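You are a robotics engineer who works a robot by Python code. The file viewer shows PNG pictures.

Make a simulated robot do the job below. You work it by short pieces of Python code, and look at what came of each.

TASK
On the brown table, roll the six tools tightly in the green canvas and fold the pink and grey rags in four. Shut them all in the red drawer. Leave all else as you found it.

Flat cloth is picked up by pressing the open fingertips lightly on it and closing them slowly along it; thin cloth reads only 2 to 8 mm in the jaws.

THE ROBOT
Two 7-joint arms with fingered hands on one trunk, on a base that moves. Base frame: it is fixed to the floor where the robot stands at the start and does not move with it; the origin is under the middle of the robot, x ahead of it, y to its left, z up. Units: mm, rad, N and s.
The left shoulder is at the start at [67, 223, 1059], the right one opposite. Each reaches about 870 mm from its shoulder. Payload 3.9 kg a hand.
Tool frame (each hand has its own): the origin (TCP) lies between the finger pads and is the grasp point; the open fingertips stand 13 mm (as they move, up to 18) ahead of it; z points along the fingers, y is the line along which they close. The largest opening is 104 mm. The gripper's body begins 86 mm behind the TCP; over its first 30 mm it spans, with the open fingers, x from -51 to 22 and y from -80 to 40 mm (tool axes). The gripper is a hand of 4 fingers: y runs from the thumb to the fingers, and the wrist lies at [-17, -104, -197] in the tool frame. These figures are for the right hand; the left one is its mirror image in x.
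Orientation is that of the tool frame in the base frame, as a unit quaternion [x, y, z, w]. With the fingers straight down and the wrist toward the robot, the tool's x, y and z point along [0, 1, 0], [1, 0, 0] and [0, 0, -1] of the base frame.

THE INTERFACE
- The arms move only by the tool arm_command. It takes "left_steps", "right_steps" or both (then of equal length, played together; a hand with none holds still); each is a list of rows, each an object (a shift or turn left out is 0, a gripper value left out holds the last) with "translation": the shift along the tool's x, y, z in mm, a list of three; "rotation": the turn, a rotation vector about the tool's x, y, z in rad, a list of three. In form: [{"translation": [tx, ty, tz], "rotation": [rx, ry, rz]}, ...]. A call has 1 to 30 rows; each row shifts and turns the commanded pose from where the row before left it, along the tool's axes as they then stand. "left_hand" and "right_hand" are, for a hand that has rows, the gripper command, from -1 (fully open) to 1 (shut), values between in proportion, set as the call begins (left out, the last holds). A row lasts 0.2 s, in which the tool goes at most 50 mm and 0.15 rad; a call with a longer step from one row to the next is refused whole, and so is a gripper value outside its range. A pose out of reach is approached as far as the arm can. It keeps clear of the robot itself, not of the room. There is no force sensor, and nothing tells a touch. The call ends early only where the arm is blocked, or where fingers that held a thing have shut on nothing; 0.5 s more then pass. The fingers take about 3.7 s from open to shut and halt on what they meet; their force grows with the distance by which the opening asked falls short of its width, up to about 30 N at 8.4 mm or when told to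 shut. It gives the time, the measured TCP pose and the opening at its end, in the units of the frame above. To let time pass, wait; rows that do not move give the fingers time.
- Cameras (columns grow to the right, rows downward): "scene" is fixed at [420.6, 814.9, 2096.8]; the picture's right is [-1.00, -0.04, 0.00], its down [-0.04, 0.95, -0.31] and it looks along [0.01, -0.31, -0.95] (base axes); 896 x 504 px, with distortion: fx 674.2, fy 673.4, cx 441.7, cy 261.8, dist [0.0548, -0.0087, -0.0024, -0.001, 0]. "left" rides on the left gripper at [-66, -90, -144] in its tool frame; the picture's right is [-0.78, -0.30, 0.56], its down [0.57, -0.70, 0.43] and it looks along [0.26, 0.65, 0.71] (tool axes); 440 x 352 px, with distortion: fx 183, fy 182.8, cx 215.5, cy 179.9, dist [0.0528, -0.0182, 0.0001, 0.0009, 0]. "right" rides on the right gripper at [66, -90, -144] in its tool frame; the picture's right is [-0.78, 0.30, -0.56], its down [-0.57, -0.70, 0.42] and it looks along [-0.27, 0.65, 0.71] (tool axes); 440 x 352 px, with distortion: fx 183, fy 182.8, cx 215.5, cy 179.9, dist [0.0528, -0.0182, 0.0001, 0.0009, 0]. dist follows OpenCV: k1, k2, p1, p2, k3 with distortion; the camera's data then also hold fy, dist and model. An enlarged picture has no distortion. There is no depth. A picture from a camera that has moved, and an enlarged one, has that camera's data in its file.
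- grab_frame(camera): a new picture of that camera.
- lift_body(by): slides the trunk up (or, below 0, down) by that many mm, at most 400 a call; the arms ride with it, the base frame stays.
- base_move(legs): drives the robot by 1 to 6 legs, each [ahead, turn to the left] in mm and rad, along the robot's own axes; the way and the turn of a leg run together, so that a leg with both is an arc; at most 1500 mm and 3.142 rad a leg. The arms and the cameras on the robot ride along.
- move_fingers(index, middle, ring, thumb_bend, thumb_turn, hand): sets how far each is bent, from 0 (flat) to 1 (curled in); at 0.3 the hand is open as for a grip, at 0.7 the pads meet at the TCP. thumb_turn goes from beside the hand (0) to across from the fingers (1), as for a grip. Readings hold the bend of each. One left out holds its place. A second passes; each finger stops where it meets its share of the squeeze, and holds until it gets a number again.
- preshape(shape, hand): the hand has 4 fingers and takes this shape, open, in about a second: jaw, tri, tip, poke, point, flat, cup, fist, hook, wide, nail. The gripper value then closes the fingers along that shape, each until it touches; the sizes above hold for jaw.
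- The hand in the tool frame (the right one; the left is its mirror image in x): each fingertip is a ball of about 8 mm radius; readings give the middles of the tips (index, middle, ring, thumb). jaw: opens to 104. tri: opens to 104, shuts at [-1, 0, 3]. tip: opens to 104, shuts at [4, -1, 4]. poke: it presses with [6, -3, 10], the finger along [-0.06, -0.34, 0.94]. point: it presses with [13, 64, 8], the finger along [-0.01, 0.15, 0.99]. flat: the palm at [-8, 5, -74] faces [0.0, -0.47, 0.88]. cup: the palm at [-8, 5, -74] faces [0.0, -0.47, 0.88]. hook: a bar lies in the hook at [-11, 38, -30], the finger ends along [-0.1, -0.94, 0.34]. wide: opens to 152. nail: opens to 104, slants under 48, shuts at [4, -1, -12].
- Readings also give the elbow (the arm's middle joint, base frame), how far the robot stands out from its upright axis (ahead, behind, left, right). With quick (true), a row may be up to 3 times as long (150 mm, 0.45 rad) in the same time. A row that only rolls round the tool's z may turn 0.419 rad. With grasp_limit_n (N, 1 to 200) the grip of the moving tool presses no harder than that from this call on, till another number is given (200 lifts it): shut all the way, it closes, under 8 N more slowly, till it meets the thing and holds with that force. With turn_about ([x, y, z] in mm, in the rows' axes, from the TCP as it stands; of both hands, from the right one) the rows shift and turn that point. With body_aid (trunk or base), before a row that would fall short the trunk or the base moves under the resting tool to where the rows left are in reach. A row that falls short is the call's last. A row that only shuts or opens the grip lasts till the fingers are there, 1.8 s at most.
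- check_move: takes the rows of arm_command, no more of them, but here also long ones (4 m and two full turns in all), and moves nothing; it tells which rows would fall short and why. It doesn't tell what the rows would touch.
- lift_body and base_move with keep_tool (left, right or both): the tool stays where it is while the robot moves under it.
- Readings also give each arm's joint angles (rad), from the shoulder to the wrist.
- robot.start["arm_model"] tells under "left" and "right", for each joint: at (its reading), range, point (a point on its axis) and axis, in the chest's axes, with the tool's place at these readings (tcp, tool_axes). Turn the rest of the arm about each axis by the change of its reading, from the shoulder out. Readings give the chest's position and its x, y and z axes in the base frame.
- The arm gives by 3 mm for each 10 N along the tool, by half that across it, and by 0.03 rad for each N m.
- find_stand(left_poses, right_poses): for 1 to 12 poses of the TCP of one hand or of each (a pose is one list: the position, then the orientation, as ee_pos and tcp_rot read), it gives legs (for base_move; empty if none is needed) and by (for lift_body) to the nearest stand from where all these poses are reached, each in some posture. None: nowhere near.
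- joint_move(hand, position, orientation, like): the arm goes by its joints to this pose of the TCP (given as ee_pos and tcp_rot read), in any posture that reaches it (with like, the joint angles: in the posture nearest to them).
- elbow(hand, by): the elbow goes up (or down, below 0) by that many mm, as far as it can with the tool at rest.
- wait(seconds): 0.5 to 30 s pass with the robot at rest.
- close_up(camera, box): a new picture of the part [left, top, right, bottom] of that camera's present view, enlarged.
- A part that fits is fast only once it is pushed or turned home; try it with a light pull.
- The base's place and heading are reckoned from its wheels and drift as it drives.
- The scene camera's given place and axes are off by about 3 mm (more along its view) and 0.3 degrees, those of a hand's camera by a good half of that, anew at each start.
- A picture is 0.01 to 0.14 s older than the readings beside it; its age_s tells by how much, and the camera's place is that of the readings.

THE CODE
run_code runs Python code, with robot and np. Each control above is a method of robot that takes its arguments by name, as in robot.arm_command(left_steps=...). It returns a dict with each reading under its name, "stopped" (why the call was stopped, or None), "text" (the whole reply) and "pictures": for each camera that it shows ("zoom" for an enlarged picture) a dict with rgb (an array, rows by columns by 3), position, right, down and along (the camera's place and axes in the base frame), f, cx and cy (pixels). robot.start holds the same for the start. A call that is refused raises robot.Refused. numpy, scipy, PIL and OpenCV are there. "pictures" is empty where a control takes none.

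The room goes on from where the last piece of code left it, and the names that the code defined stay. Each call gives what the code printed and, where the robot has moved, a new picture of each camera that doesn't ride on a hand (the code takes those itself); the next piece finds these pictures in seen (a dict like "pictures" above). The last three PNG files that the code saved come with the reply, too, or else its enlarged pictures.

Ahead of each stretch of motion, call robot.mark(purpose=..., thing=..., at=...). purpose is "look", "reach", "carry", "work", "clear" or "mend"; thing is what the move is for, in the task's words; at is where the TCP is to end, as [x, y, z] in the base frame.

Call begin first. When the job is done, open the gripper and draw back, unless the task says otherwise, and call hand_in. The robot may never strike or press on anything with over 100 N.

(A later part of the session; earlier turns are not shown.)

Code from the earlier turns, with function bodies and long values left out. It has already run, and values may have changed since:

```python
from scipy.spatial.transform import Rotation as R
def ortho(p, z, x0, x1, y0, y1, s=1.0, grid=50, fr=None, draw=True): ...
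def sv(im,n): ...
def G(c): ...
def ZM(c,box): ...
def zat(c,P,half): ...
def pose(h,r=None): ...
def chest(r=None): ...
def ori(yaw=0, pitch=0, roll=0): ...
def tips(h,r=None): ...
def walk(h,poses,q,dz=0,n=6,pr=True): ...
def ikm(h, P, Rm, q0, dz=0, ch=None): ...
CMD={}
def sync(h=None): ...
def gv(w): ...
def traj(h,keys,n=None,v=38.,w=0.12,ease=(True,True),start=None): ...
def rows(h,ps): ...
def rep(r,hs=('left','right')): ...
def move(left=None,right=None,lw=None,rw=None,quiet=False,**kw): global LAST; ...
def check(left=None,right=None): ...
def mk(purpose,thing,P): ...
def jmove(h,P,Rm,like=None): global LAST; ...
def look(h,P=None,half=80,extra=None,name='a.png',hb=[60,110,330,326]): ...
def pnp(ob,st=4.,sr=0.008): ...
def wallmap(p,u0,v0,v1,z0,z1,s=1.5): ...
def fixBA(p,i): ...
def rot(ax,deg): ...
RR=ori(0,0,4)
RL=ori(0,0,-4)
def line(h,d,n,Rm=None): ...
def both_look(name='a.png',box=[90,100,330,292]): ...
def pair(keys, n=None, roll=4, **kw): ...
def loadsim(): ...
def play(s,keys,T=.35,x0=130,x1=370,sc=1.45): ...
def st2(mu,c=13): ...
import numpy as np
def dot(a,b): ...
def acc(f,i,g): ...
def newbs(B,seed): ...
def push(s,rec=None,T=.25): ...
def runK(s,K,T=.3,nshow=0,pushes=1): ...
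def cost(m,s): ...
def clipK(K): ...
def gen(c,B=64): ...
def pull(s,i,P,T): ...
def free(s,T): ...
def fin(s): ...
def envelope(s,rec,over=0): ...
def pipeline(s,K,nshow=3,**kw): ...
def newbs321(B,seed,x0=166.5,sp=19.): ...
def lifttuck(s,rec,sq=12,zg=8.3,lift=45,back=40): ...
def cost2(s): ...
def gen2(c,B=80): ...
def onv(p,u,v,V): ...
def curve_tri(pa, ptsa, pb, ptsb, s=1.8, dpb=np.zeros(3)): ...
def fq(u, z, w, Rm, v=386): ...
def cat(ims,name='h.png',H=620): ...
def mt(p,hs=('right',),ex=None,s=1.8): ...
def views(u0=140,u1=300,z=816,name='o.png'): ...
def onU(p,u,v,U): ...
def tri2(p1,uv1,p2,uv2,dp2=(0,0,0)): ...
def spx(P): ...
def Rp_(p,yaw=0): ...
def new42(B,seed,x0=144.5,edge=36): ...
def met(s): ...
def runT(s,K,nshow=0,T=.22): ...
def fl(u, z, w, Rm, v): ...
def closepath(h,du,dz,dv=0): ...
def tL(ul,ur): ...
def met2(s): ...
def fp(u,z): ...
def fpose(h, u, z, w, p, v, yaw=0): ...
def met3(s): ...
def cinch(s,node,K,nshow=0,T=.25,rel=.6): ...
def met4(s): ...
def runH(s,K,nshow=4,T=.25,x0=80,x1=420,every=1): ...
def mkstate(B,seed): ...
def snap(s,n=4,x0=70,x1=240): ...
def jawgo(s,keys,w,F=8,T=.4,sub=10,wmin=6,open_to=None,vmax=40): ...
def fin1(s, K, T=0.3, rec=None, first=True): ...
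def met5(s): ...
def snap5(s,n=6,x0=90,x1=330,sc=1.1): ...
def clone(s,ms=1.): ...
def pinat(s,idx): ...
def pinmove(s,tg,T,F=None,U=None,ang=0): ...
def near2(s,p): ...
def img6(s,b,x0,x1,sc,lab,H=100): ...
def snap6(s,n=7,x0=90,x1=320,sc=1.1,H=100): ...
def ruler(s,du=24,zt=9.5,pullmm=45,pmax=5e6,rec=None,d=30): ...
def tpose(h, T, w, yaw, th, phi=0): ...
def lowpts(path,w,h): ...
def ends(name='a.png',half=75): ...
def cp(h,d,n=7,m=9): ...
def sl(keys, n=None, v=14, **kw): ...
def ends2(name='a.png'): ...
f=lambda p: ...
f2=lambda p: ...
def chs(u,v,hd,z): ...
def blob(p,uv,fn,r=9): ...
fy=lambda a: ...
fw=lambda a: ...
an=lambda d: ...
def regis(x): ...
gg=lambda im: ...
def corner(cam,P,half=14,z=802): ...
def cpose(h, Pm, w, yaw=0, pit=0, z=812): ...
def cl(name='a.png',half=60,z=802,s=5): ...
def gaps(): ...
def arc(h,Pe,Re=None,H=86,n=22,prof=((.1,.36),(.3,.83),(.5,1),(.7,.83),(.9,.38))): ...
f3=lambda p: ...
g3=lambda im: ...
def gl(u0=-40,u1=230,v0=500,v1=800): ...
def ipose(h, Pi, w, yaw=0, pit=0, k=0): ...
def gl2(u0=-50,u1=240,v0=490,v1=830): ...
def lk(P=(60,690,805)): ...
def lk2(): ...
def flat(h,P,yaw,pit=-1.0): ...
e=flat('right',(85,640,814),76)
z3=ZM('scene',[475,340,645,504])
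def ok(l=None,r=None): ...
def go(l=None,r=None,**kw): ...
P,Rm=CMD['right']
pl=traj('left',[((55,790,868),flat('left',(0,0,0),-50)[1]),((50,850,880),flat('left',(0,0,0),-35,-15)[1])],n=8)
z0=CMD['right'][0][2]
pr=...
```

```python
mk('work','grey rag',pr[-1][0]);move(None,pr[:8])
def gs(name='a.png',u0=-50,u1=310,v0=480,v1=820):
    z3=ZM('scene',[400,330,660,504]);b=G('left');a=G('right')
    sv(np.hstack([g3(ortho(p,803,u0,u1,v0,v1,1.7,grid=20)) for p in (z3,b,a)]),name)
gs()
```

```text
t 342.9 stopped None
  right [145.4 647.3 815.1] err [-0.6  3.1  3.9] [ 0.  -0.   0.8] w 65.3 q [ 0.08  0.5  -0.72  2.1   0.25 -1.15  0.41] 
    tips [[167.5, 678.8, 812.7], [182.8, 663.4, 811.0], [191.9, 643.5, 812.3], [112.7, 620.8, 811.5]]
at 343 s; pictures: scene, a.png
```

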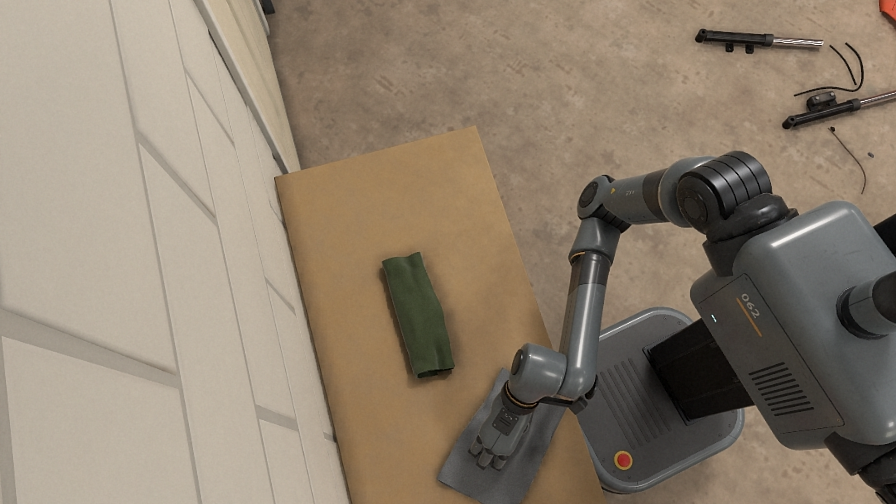

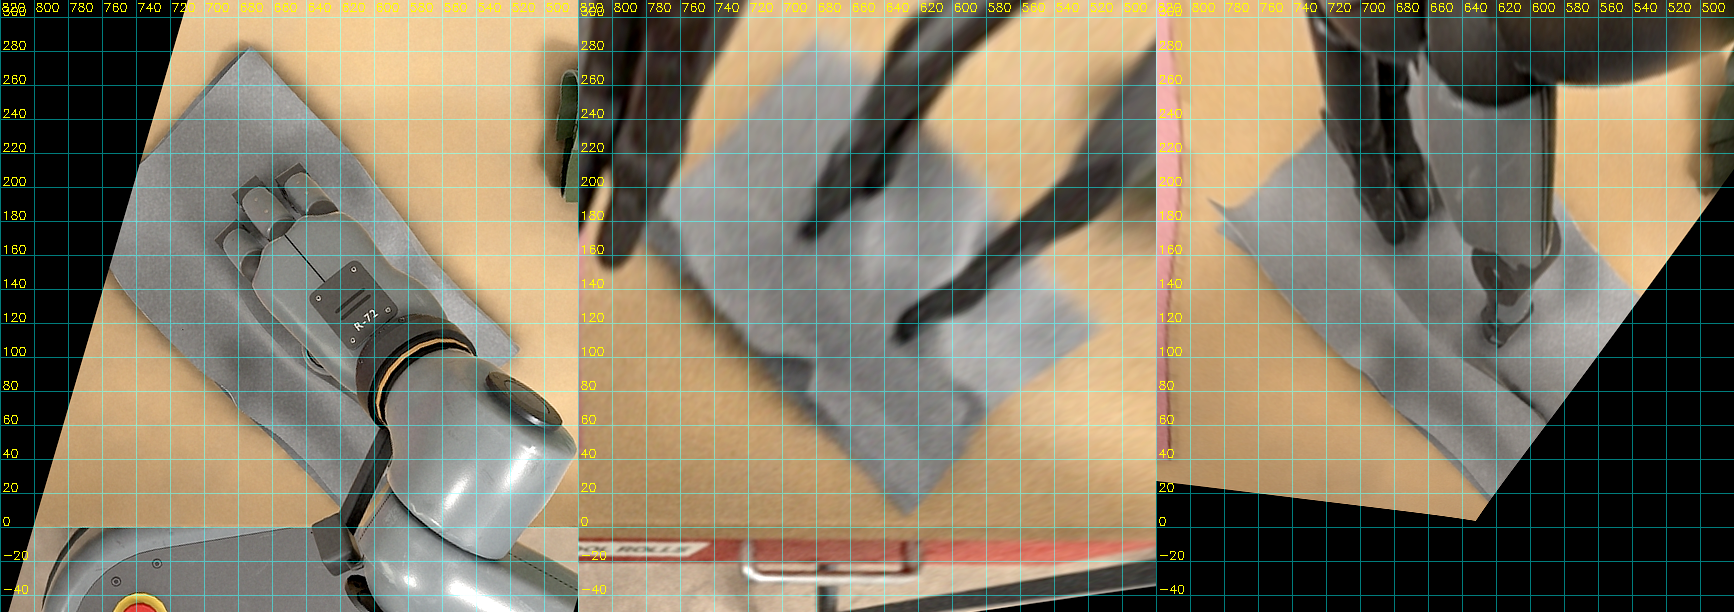

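```python
pr2=[(P+[0,0,1.3],Rm) for P,Rm in pr[8:]]
move(None,pr2,rw=77);gs();print(tips('right').round(1))
```

```text
t 345.0 stopped None
  right [122.  649.7 815.6] err [-0.   1.7  3.1] [0.2 0.4 0.6] w 68.3 q [-0.08  0.21 -0.81  2.04 -0.41 -1.39  0.97] 
    tips [[160.6, 661.0, 811.8], [163.5, 639.5, 811.6], [158.2, 616.9, 812.9], [83.3, 648.6, 811.2]]
[[160.6 661.  811.8]
 [163.5 639.5 811.6]
 [158.2 616.9 812.9]
 [ 83.3 648.6 811.2]]
at 345 s; pictures: scene, a.png
```

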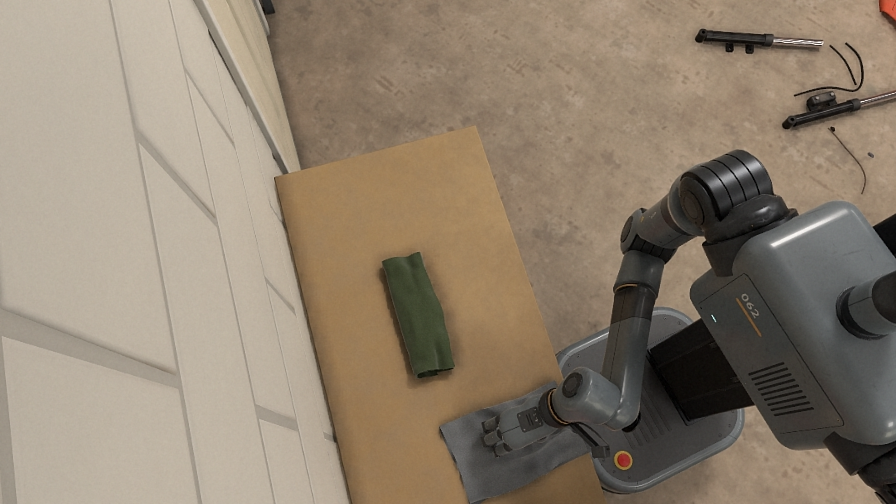

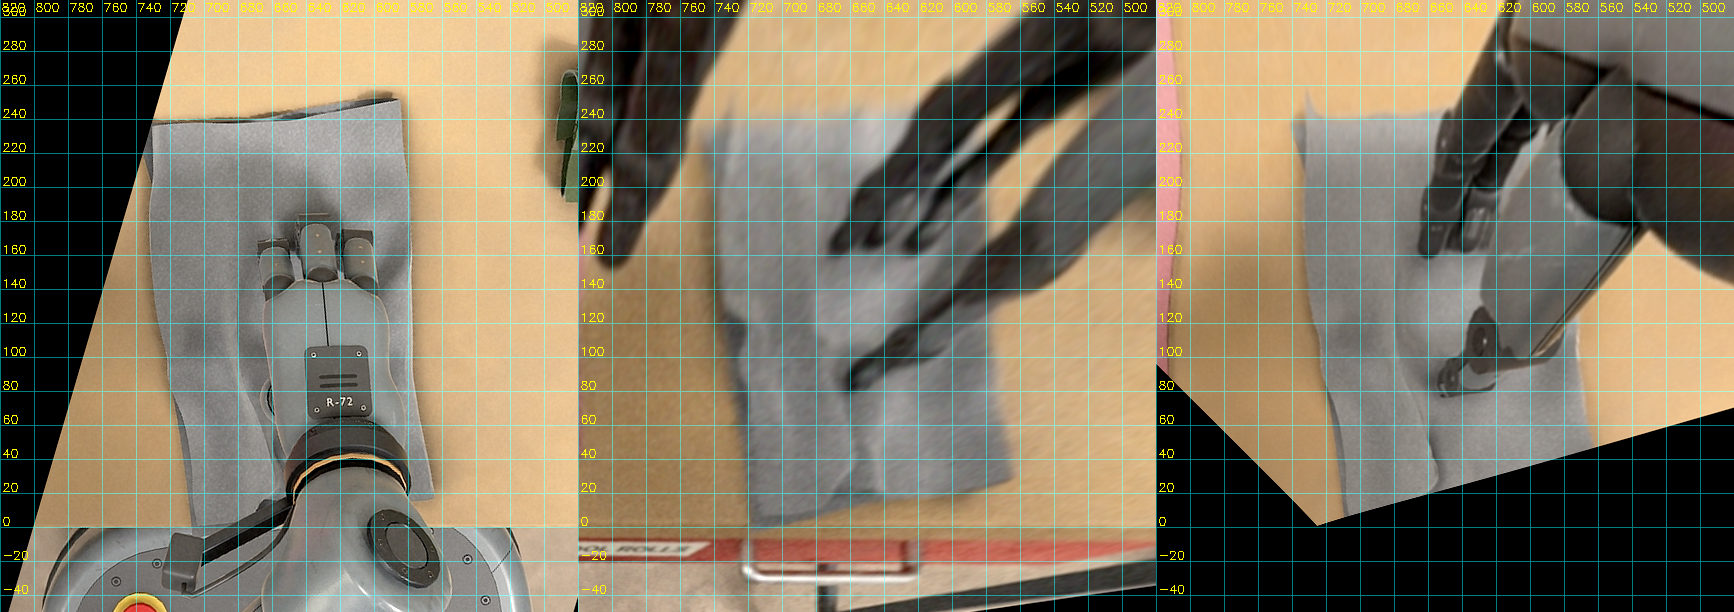

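```python
z0=CMD['right'][0][2]+.8
pr=traj('right',[flat('right',(90,650,z0),-7.5)],n=5);r=go(None,pr,rw=78);gs()
cat([f3(zat('left',(10,640,800),70)),f3(zat('right',(30,660,800),110))],'b.png',560)
```

```text
t 346.5 stopped None
  right [ 90.1 651.3 815. ] err [0.1 1.3 1.7] [-0.2  0.1  0.3] w 79.5 q [-0.11  0.22 -0.91  2.06 -0.53 -1.49  1.16] 
    tips [[138.1, 657.2, 812.2], [136.0, 635.4, 811.0], [132.7, 612.1, 811.7], [42.8, 656.6, 811.3]]
at 347 s; pictures: scene, a.png, b.png
```

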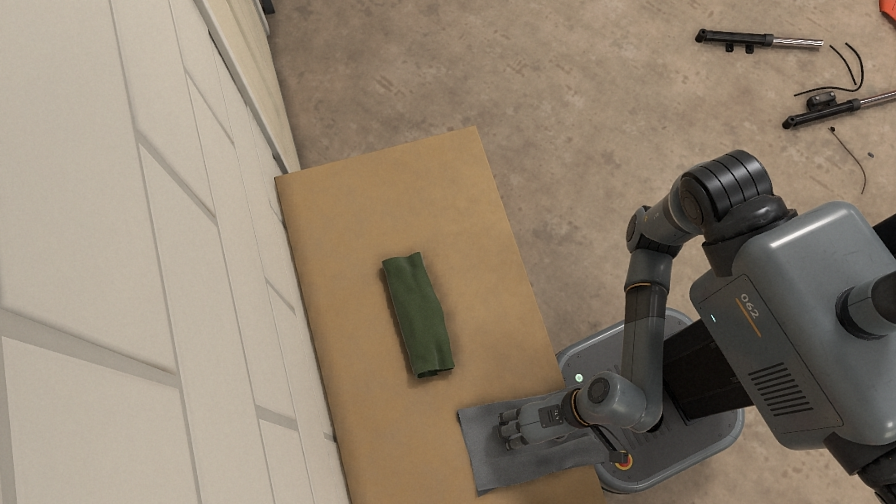

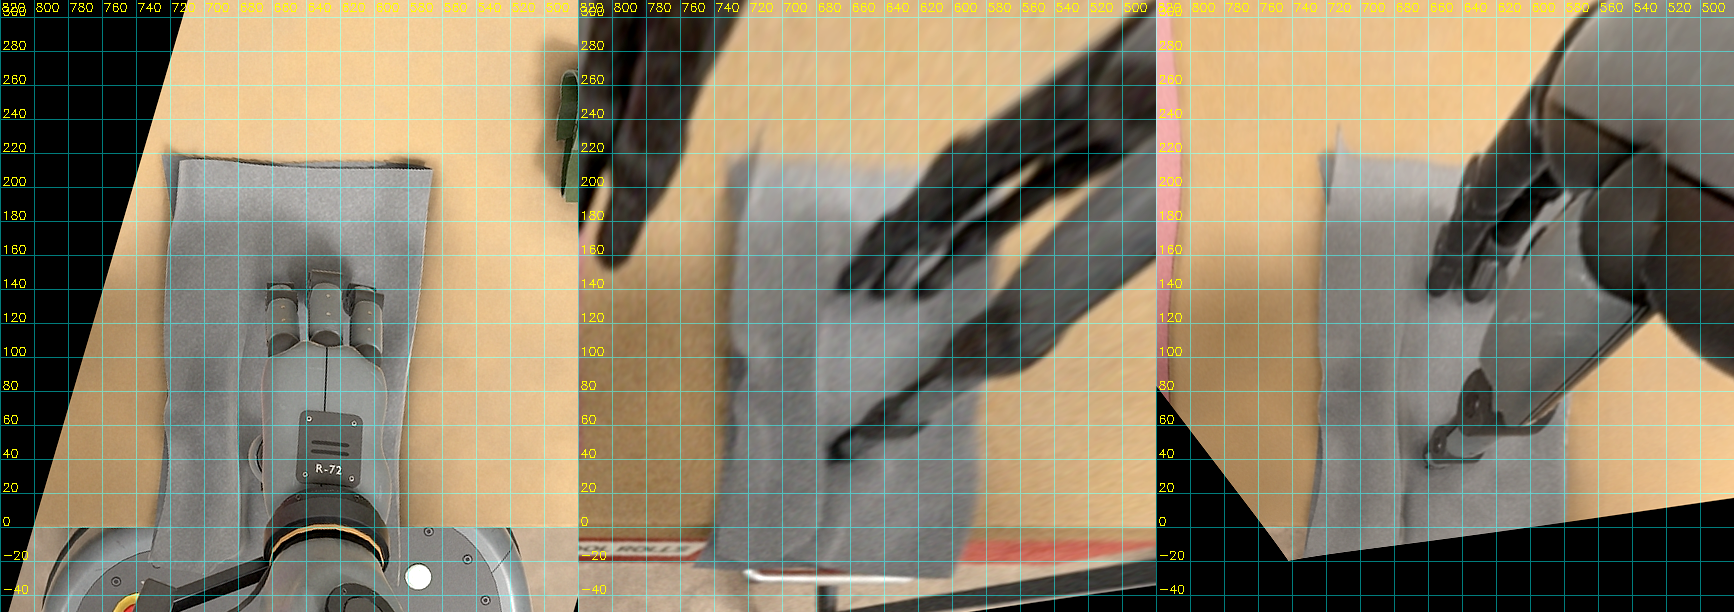

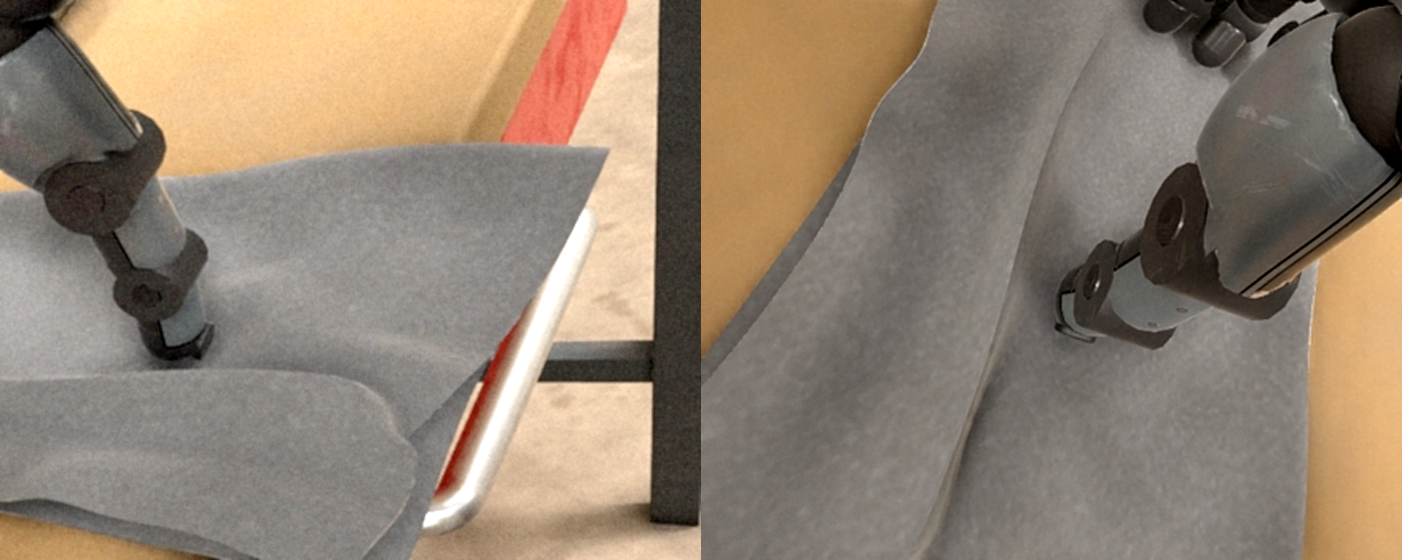

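```python
e=ipose('left',(84,711,806.2),34,-80,4,1)
pl=traj('left',[((62,790,856),flat('left',(0,0,0),-66,0)[1]),(e[0]+[0,5,16],e[1]),e],v=30,w=.13)
mk('mend','grey rag',e[0]);r=go(pl,None)
```

```text
t 349.0 stopped None
  left [ 68.5 732.4 813.8] err [-0.6 -1.   1.1] [ 0.  -0.1 -0.3] w 33.3 q [ 0.4   0.8  -0.86  2.12  1.14 -1.18 -0.48] 
    tips [[63.0, 707.9, 808.4], [83.3, 711.2, 808.0], [103.6, 714.0, 809.6], [64.1, 757.8, 812.8]]
at 349 s; pictures: scene
```

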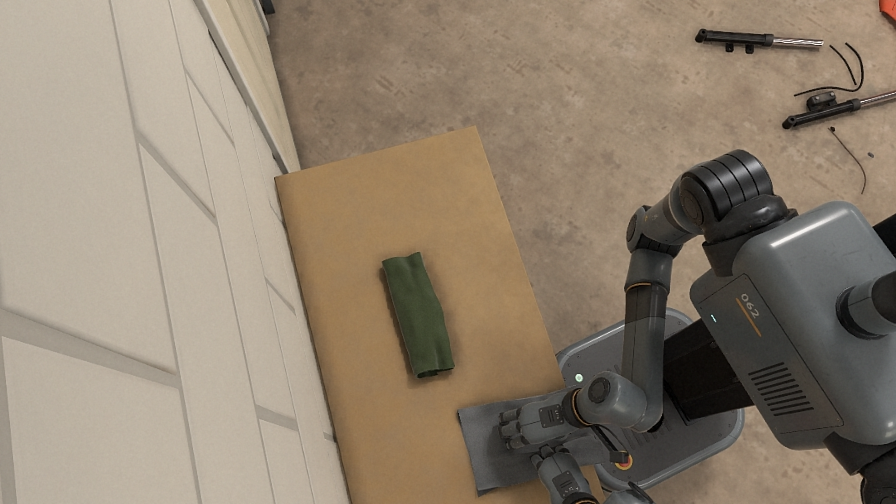

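```python
P,Rm=CMD['right'];pr=traj('right',[(P+[0,-15,.5],rot('z',6)@Rm)],n=6)
r=go(line('left',(0,0,-.8),1),pr);gs()
cat([f3(zat('left',(50,640,800),100)),f3(zat('right',(60,660,800),120))],'b.png',560)
```

```text
t 350.5 stopped None
  left [ 69.  732.4 813.9] err [-0.2 -1.   2. ] [-0.2 -0.2 -0.2] w 33.0 q [ 0.4   0.8  -0.85  2.11  1.14 -1.18 -0.48] 
    tips [[63.5, 707.9, 808.6], [83.1, 711.2, 808.0], [104.0, 714.0, 809.8], [64.5, 757.7, 812.8]]
  right [ 89.  637.5 814.8] err [-1.   2.5  1. ] [0.  0.1 0.5] w 77.9 q [-0.14  0.3  -0.88  2.13 -0.45 -1.42  1.07] 
    tips [[136.2, 648.6, 812.1], [136.4, 626.6, 810.8], [135.6, 603.1, 811.4], [41.5, 637.8, 811.1]]
at 351 s; pictures: scene, a.png, b.png
```

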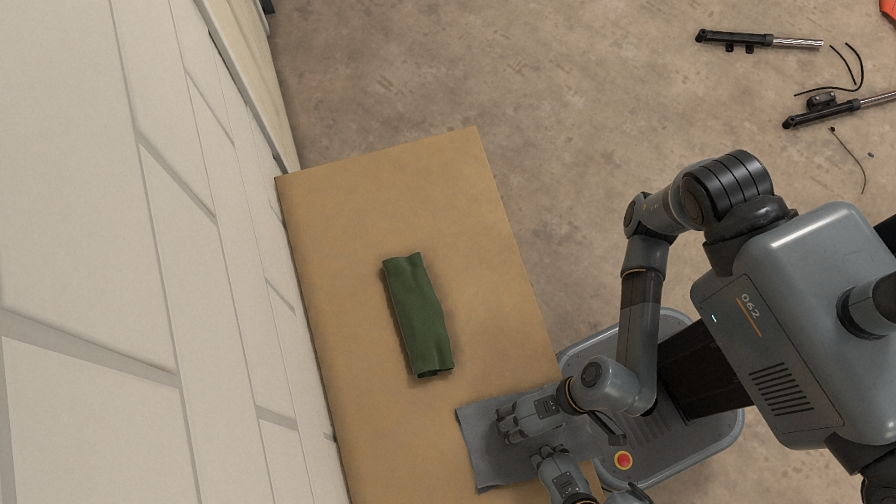

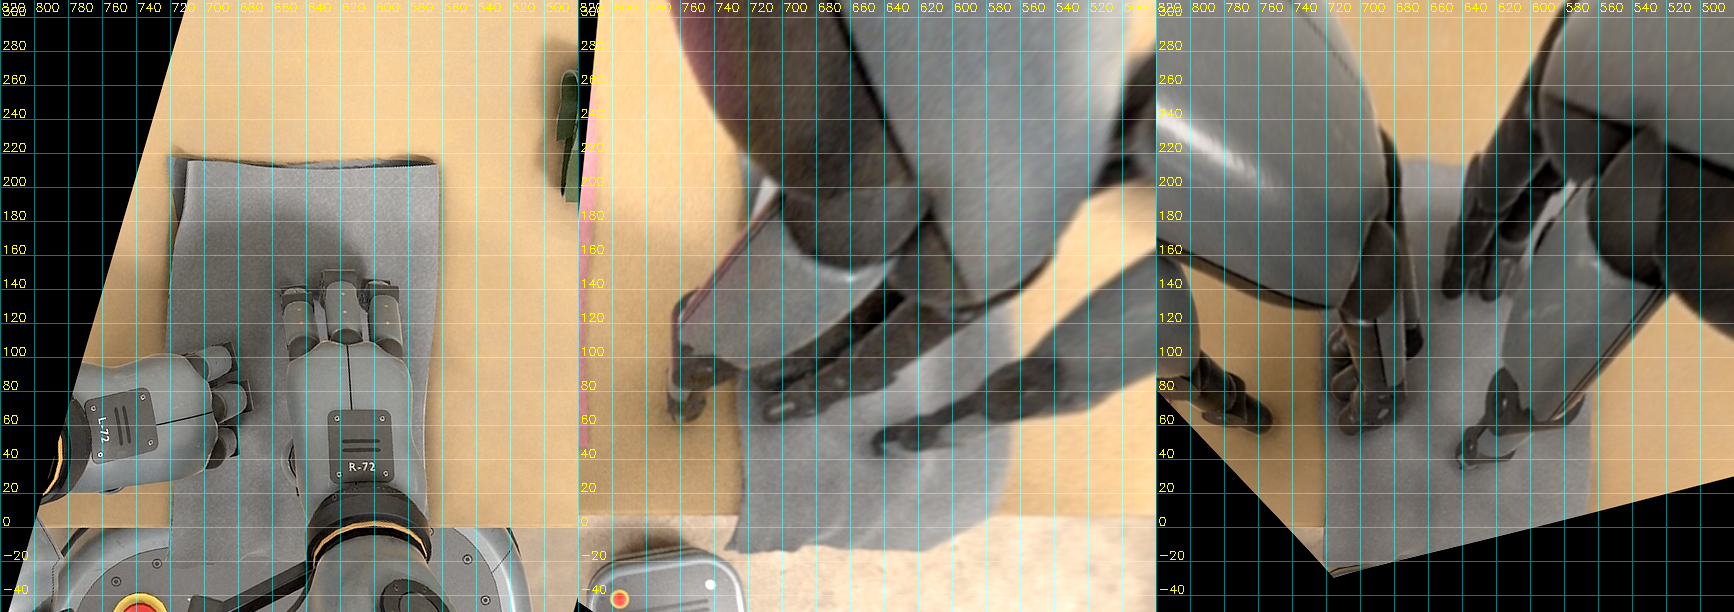

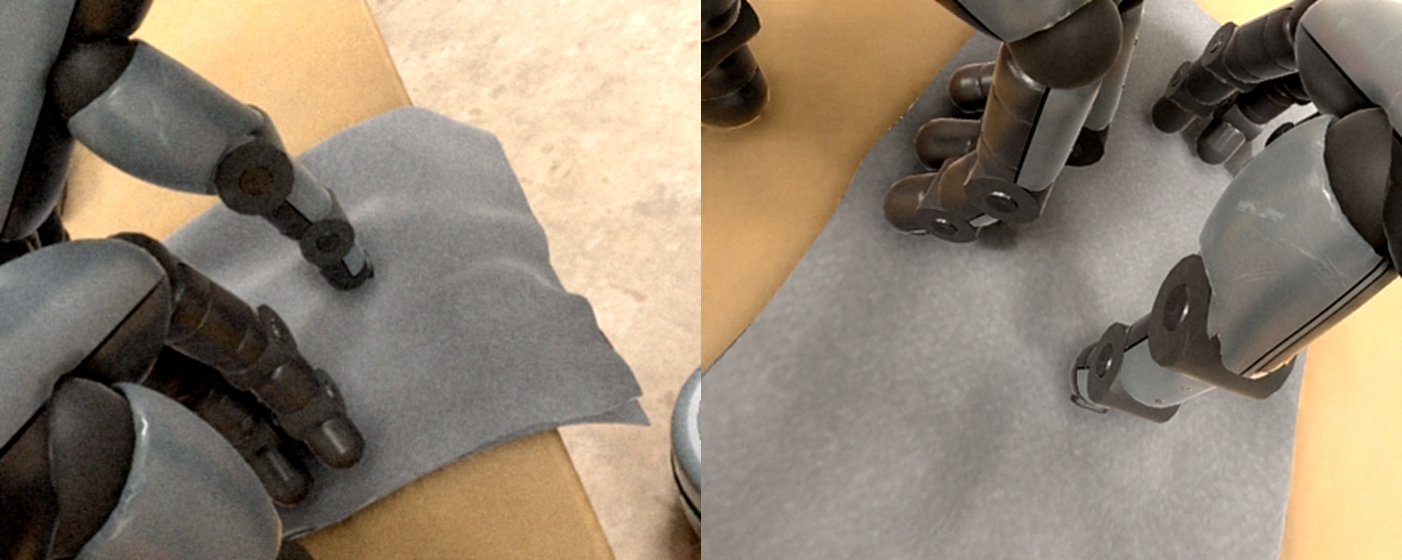

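```python
print(pose('left'),pose('right'))
print(tips('left'),tips('right'))
```

```text
(array([ 68.959, 732.364, 813.9  ]), array([[ 0.983,  0.169, -0.077],
       [ 0.174, -0.983,  0.053],
       [-0.067, -0.066, -0.996]])) (array([ 89.002, 637.521, 814.8  ]), array([[ 0.017,  1.   ,  0.017],
       [ 0.997, -0.018,  0.07 ],
       [ 0.07 ,  0.016, -0.997]]))
[[ 63.457 707.874 808.599]
 [ 83.081 711.192 807.954]
 [103.99  713.955 809.79 ]
 [ 64.509 757.705 812.788]] [[136.156 648.557 812.091]
 [136.387 626.59  810.752]
 [135.558 603.097 811.393]
 [ 41.453 637.773 811.077]]
at 351 s; pictures: none, as the robot has not moved
```

```python
gs('a.png',-60,300,470,830)
```

```text
at 351 s; pictures: a.png
```

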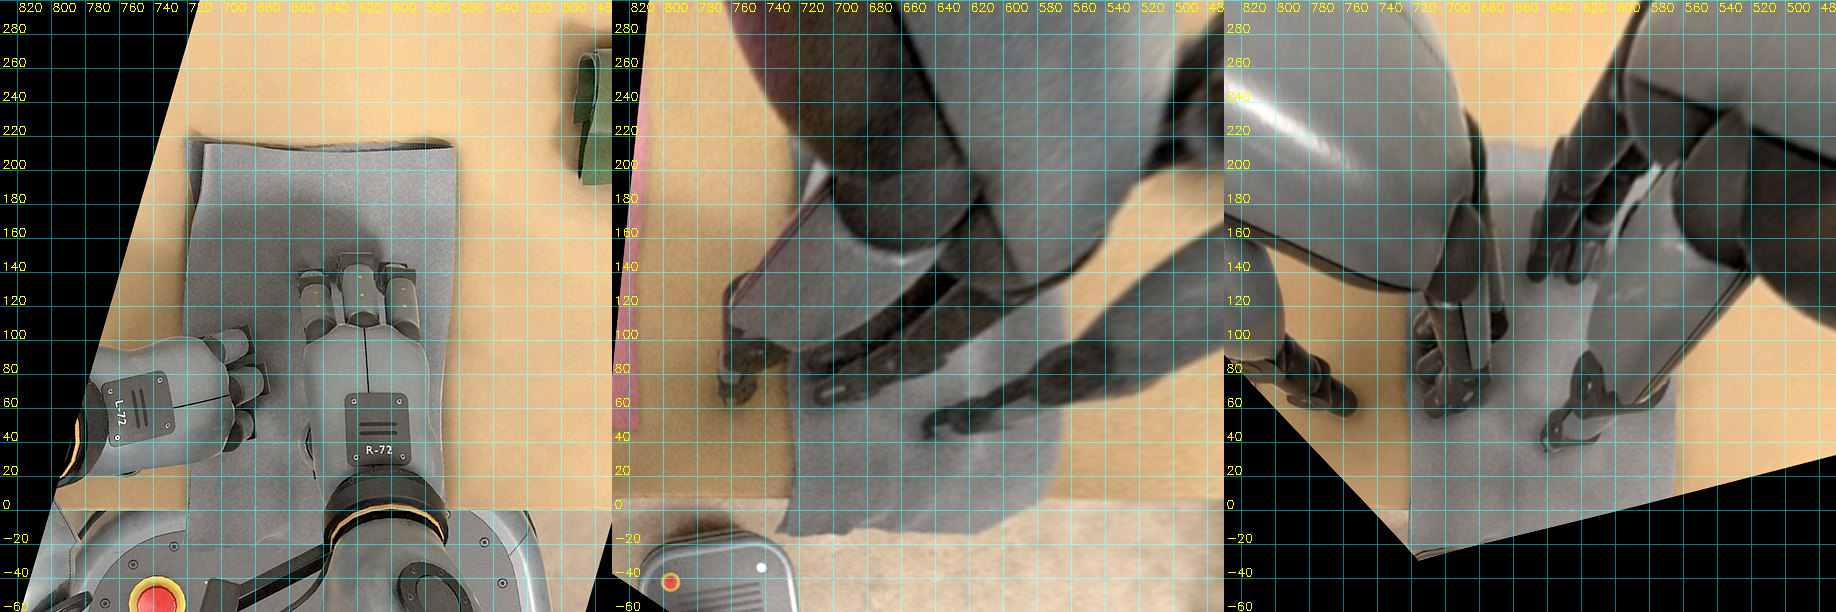

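```python
def EO(h,pit,a=13,yaw=0):
    sx=1 if h=='right' else -1
    n=np.array([0,144.,-90.]);n/=np.linalg.norm(n)
    best=None
    for s in (1,-1):
        Rt=R.from_rotvec(n*np.radians(a)*s).as_matrix();c=Rt@np.array([66*sx,-90,-144.])
        if best is None or c[0]*sx<best[0]: best=(c[0]*sx,Rt)
    return rot('z',yaw)@rot('y',pit)@ori(0,0,0)@best[1]
def fpose(h,F,w,Rm):
    # TCP so that the point between index and middle tips is at F
    return (np.array(F,float)-Rm@np.array([0,w/2+8,3.8]),Rm)
def thp(P,Rm,w): return P+Rm@np.array([0,-w/2-9,2.5])
W=36
pre={}
for h,vv,du in (('right',588,0),('left',706,5)):
    Rm=EO(h,-50);pre[h]=fpose(h,(-14+du,vv,828),W,Rm);print(h,pre[h][0].round(1),thp(*pre[h],W).round(1))
Pr,Rr_=CMD['right'];Pl,Rl_=CMD['left']
kr=[(Pr+[-2,0,18],Rr_),(np.array([20,605,850.]),EO('right',-25,8)),(pre['right'][0]+[-4,0,20],EO('right',-47)),pre['right']]
kl=[(Pl+[0,3,18],Rl_),(np.array([15,735,852.]),EO('left',-22,10,-35)),(pre['left'][0]+[-4,3,20],EO('left',-47,13,-4)),pre['left']]
pl=traj('left',kl,v=30);pr=traj('right',kr,n=len(pl),v=30)
print(len(pl),ok(pl,pr))
np.set_printoptions(precision=1,suppress=True)
for (P,Rm),(Q,Qm) in zip(pl,pr): print(thp(P,Rm,W),thp(Q,Qm,50),(P+Rm@[-66,-90,-144]-Q-Qm@[66,-90,-144]))
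```

```text
right [-33.2 584.2 810.5] [-48.3 581.4 788.1]
left [-28.2 709.8 810.5] [-43.3 712.6 788.1]
16 True
[ 64.3 762.3 824.1] [ 55.6 636.1 818.5] [  2.  111.   10.6]
[ 58.3 762.6 837.7] [ 51.4 635.4 831.9] [ -3.  114.    8.7]
[ 48.7 761.6 840.7] [ 39.7 629.9 836.3] [  2.2 122.5   7.2]
[ 39.  760.2 841.9] [ 29.5 624.3 837.2] [  5.5 129.9   7.5]
[ 29.5 758.6 842.2] [ 19.8 618.9 837.1] [  7.8 135.8   8.3]
[ 20.  756.6 841.9] [ 10.4 613.6 836.4] [  9.3 140.3   9.5]
[ 10.5 754.3 841.2] [  1.2 608.5 835.2] [ 10.2 143.3  11. ]
[  1.  751.7 840.1] [ -8.  603.6 833.6] [ 10.3 144.4  12.6]
[ -8.9 748.6 838.4] [-17.9 598.9 831.2] [  9.5 143.2  13.8]
[-19.8 743.6 835.3] [-28.7 594.  827.9] [  7.4 139.1  13.1]
[-30.2 737.5 831.1] [-39.5 589.3 823.6] [  5.6 132.3  11.4]
[-39.2 730.9 825.7] [-49.2 585.  818.2] [  4.8 122.8   9.4]
[-45.6 724.3 819.2] [-56.3 581.8 811.4] [  5.  110.4   7.9]
[-48.3 718.1 811.1] [-57.7 580.6 801.4] [ 4.3 93.6  8.8]
[-45.9 714.2 798.2] [-54.6 580.6 788.9] [ 4.  79.9  5.6]
[-43.3 712.6 788.1] [-52.7 580.6 782.8] [ 5.  73.4 -0. ]
at 351 s; pictures: scene
```

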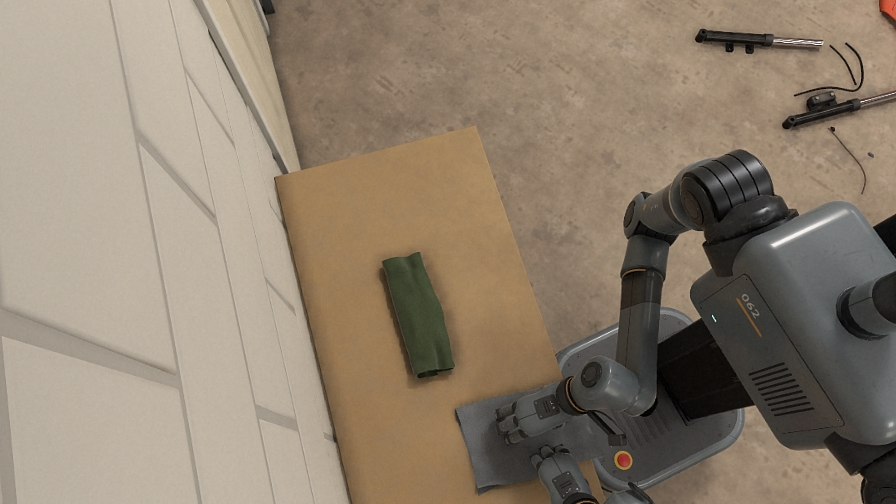

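```python
mk('reach','grey rag',pre['right'][0])
r=go(pl[:2],pr[:2])
if r and not r['stopped']:
    r=go(pl[2:],pr[2:],lw=W,rw=W)
b,a=ends('a.png',90)
print(tips('left'),tips('right'))
gs('b.png',-60,300,470,830)
```

```text
t 351.5 stopped None
  left [ 65.1 736.4 839.8] err [0.4 0.1 0.5] [ 0.1 -0.2 -0.5] w 33.3 q [ 0.4  0.8 -0.8  2.2  1.1 -1.2 -0.4] 
    tips [[61.0, 711.5, 835.3], [81.1, 715.2, 833.9], [101.2, 719.8, 836.7], [59.3, 761.5, 837.8]]
  right [ 85.6 635.5 834.2] err [ 0.2  1.1 -1.1] [-0.3  0.4  0.3] w 77.9 q [-0.1  0.3 -0.9  2.2 -0.5 -1.5  1. ] 
    tips [[132.8, 646.4, 831.5], [133.0, 624.4, 830.3], [132.1, 601.0, 831.1], [38.5, 636.4, 830.2]]
t 354.8 stopped None
  left [-28.8 709.8 810.4] err [-0.7 -0.  -0.1] [ 0.2 -0.1 -0.3] w 35.0 q [-0.9  0.3 -0.8  2.1  0.2  0.4 -0.5] 
    tips [[-11.8, 697.1, 827.7], [-6.6, 715.8, 827.3], [-5.6, 737.4, 829.6], [-42.8, 712.6, 788.9]]
  right [-33.8 584.4 810.5] err [-0.6  0.3  0. ] [-0.1 -0.   0.3] w 36.6 q [-0.4  0.8 -1.1  1.9 -1.9 -1.2  2.2] 
    tips [[-15.9, 597.8, 828.5], [-12.2, 577.7, 827.5], [-9.4, 557.6, 828.9], [-48.7, 581.8, 788.2]]
[[-11.8 697.1 827.7]
 [ -6.6 715.8 827.3]
 [ -5.6 737.4 829.6]
 [-42.8 712.6 788.9]] [[-15.9 597.8 828.5]
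 [-12.2 577.7 827.5]
 [ -9.4 557.6 828.9]
 [-48.7 581.8 788.2]]
at 355 s; pictures: scene, a.png, b.png
```

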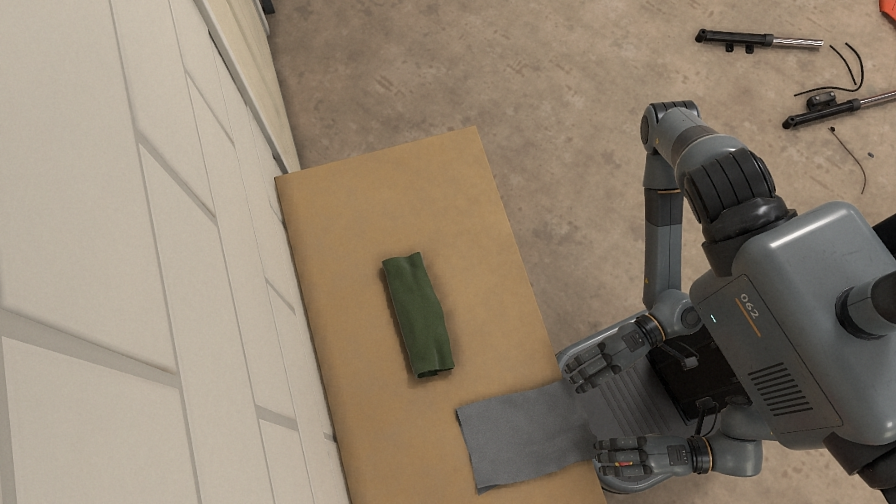

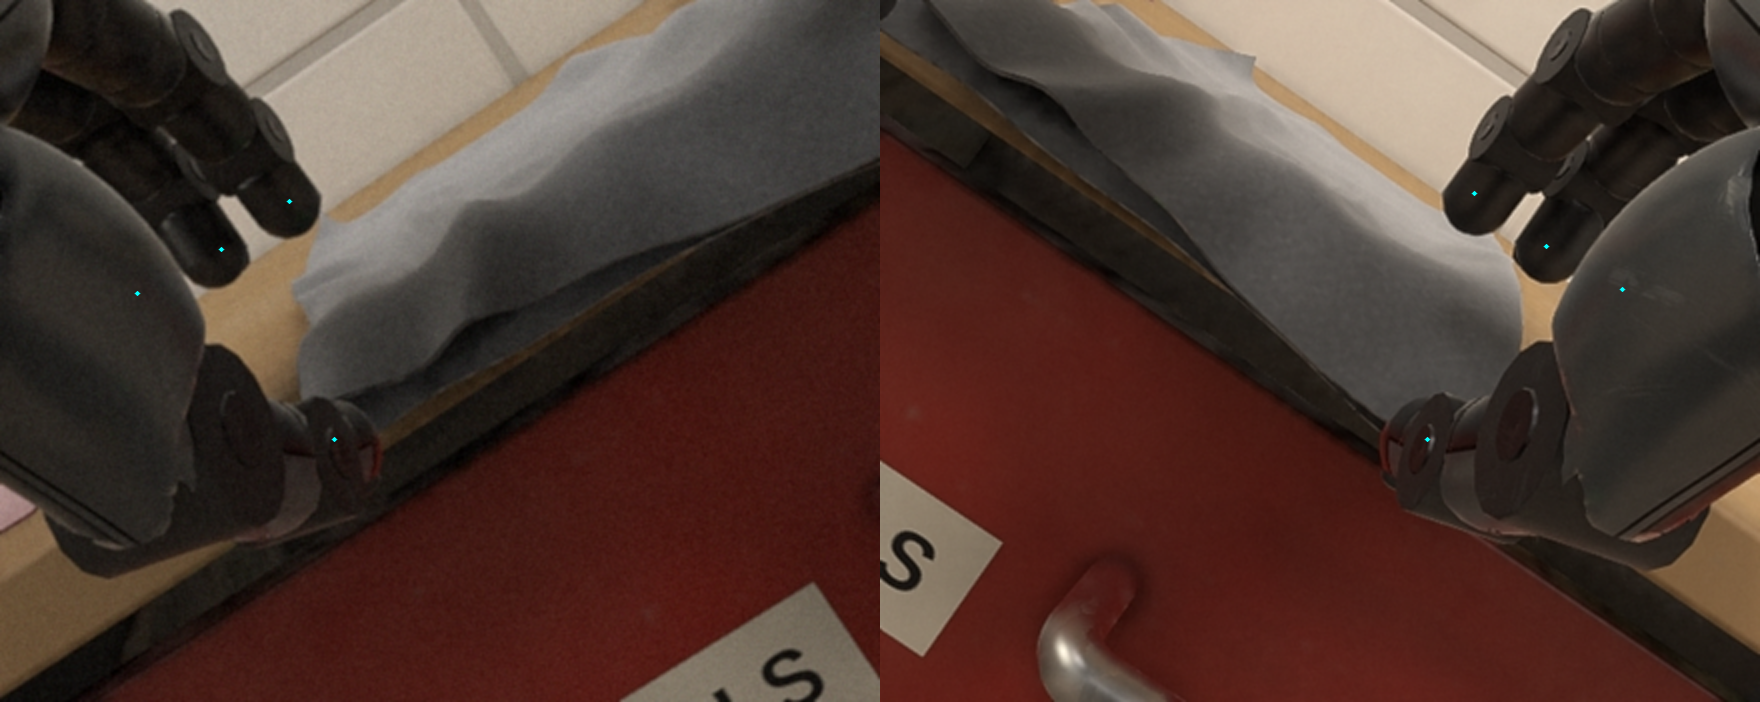

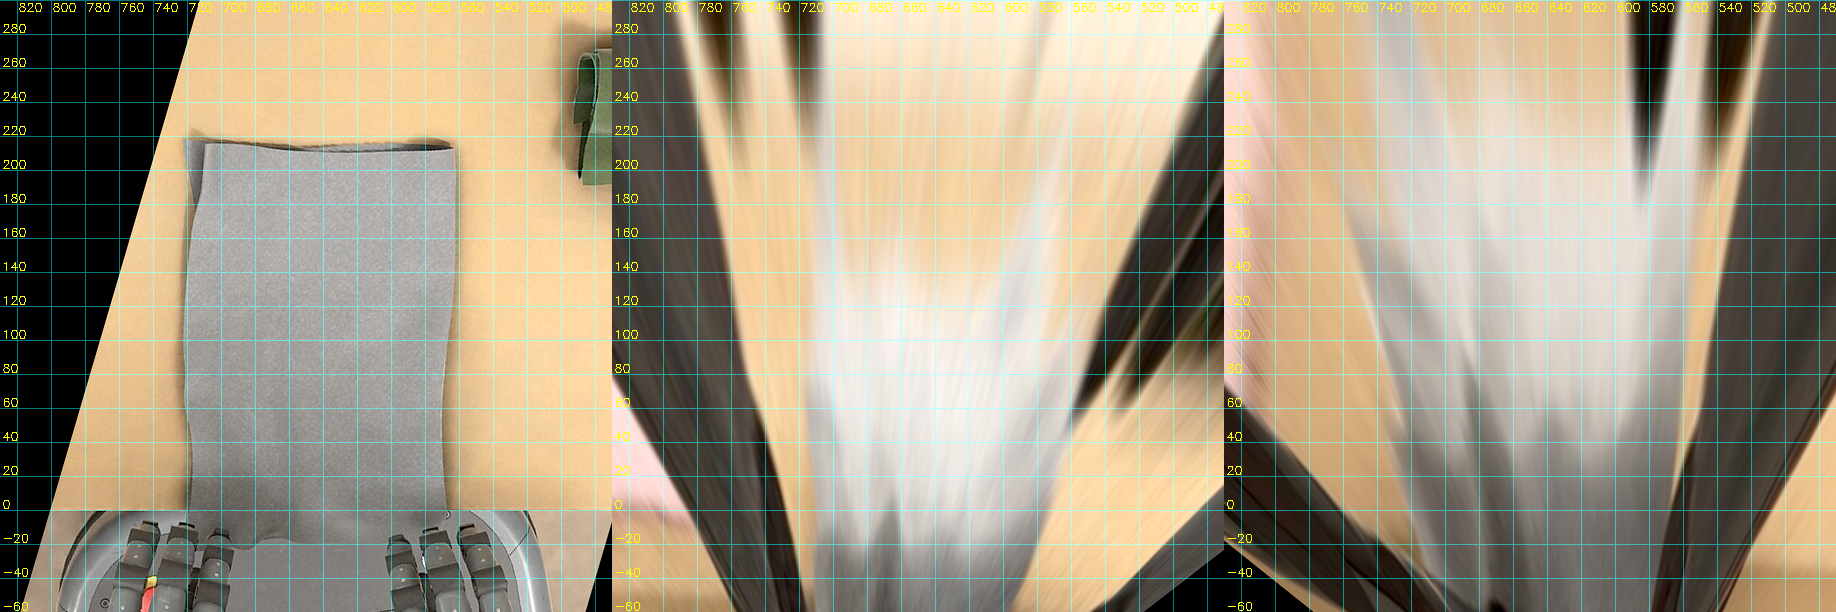

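```python
pL=zat('left',(-20,650,795),130);pR=zat('right',(-20,650,795),130)
def orthoU(p,Uu,v0,v1,z0,z1,s=5):
    im=ortho(p,0,z0,z1,v0,v1,s,grid=10,fr=lambda P:np.stack([np.full(len(P),Uu),P[:,1],P[:,0]],1));return im
sv(np.vstack([g3(orthoU(pL,-22,540,750,760,830,6)),g3(orthoU(pR,-22,540,750,760,830,6))]),'a.png')
print(pL['position'],pR['position'])
z=zat('scene',(-10,650,800),60);sv(g3(ortho(z,792,-60,30,540,750,6,grid=10)),'b.png')
sv(np.hstack([f(pL),f(pR)]).astype(np.uint8),'c.png')
```

```text
[-206.6  684.3  835. ] [-212.4  609.1  835.4]
at 355 s; pictures: a.png, b.png, c.png
```

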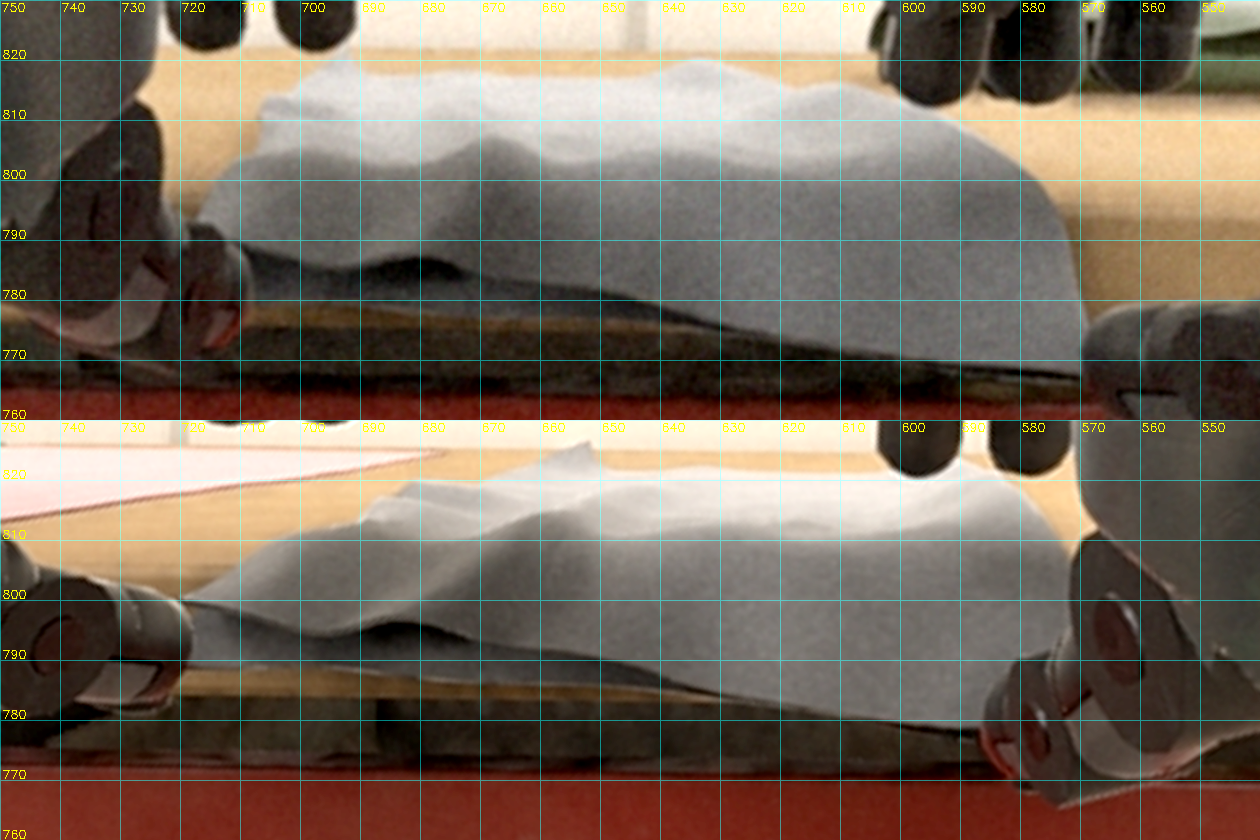

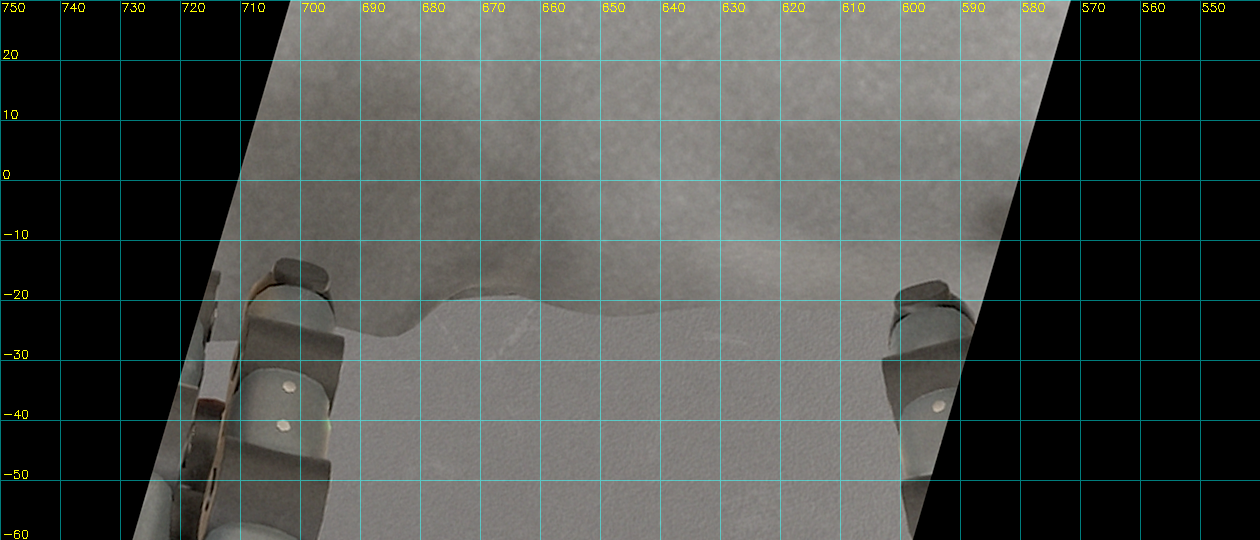

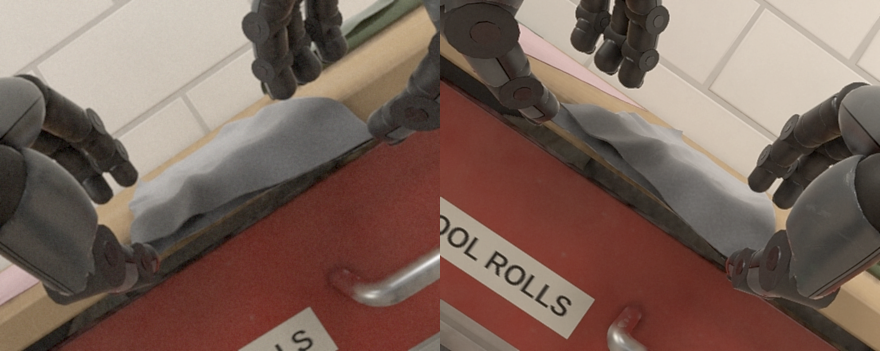

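```python
def Tp(T,w,Rm):
    # TCP so that the (told) thumb centre is at T
    return (np.array(T,float)-Rm@np.array([0,-w/2-9,2.5]),Rm)
RmL,RmR=EO('left',-50),EO('right',-50)
kl=[Tp((-47,706,770),54,RmL),Tp((-36,704,765),56,RmL),Tp((-14,704,765),56,RmL)]
kr=[Tp((-50,584,769),54,RmR),Tp((-38,586,764),56,RmR),Tp((-14,586,764),56,RmR)]
pl=traj('left',kl,n=7);pr=traj('right',kr,n=7)
for (P,Rm),(Q,Qm) in zip(pl,pr): print(thp(P,Rm,56),P+Rm@[0,36,4],thp(Q,Qm,56),Q+Qm@[0,36,4])
mk('reach','grey rag',pr[-1][0])
r=go(pl,pr,lw=56,rw=56)
b,a=ends('a.png',80)
pL=zat('left',(-20,650,795),130);pR=zat('right',(-20,650,795),130)
sv(np.vstack([g3(orthoU(pL,-22,540,750,750,830,6)),g3(orthoU(pR,-22,540,750,750,830,6))]),'b.png')
```

```text
[-49.5 711.4 777.1] [ -2.4 702.4 832.2] [-54.2 581.4 776.3] [ -7.2 590.4 831.4]
[-48.3 707.1 770.8] [ -1.2 698.1 825.9] [-51.3 583.6 769.1] [ -4.3 592.5 824.2]
[-41.7 704.5 766. ] [  5.4 695.5 821.1] [-43.2 585.6 764.7] [  3.9 594.6 819.8]
[-32.7 704.  765. ] [ 14.4 695.  820.1] [-33.7 586.  764. ] [ 13.4 595.  819.1]
[-23.6 704.  765. ] [ 23.5 695.  820.1] [-24.1 586.  764. ] [ 23.  595.  819.1]
[-17.2 704.  765. ] [ 29.9 695.  820.1] [-17.4 586.  764. ] [ 29.7 595.  819.1]
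[-14. 704. 765.] [ 33.1 695.  820.1] [-14. 586. 764.] [ 33.1 595.  819.1]
t 356.4 stopped None
  left [  7.2 699.4 794.7] err [-0.2 -0.6 -0.3] [ 0.2  0.1 -0.4] w 56.1 q [-0.8  0.2 -0.7  2.   0.2  0.3 -0.5] 
    tips [[30.1, 684.2, 819.1], [35.6, 704.7, 819.6], [38.1, 726.8, 821.2], [-14.4, 703.0, 764.4]]
  right [  7.4 590.4 793.6] err [-0.   0.5 -0.4] [-0.1  0.   0.3] w 55.4 q [-0.3  0.8 -1.1  1.9 -1.8 -1.1  2.2] 
    tips [[30.5, 605.3, 818.1], [36.0, 585.1, 818.2], [38.1, 562.7, 819.0], [-14.1, 586.8, 763.5]]
at 356 s; pictures: scene, a.png, b.png
```

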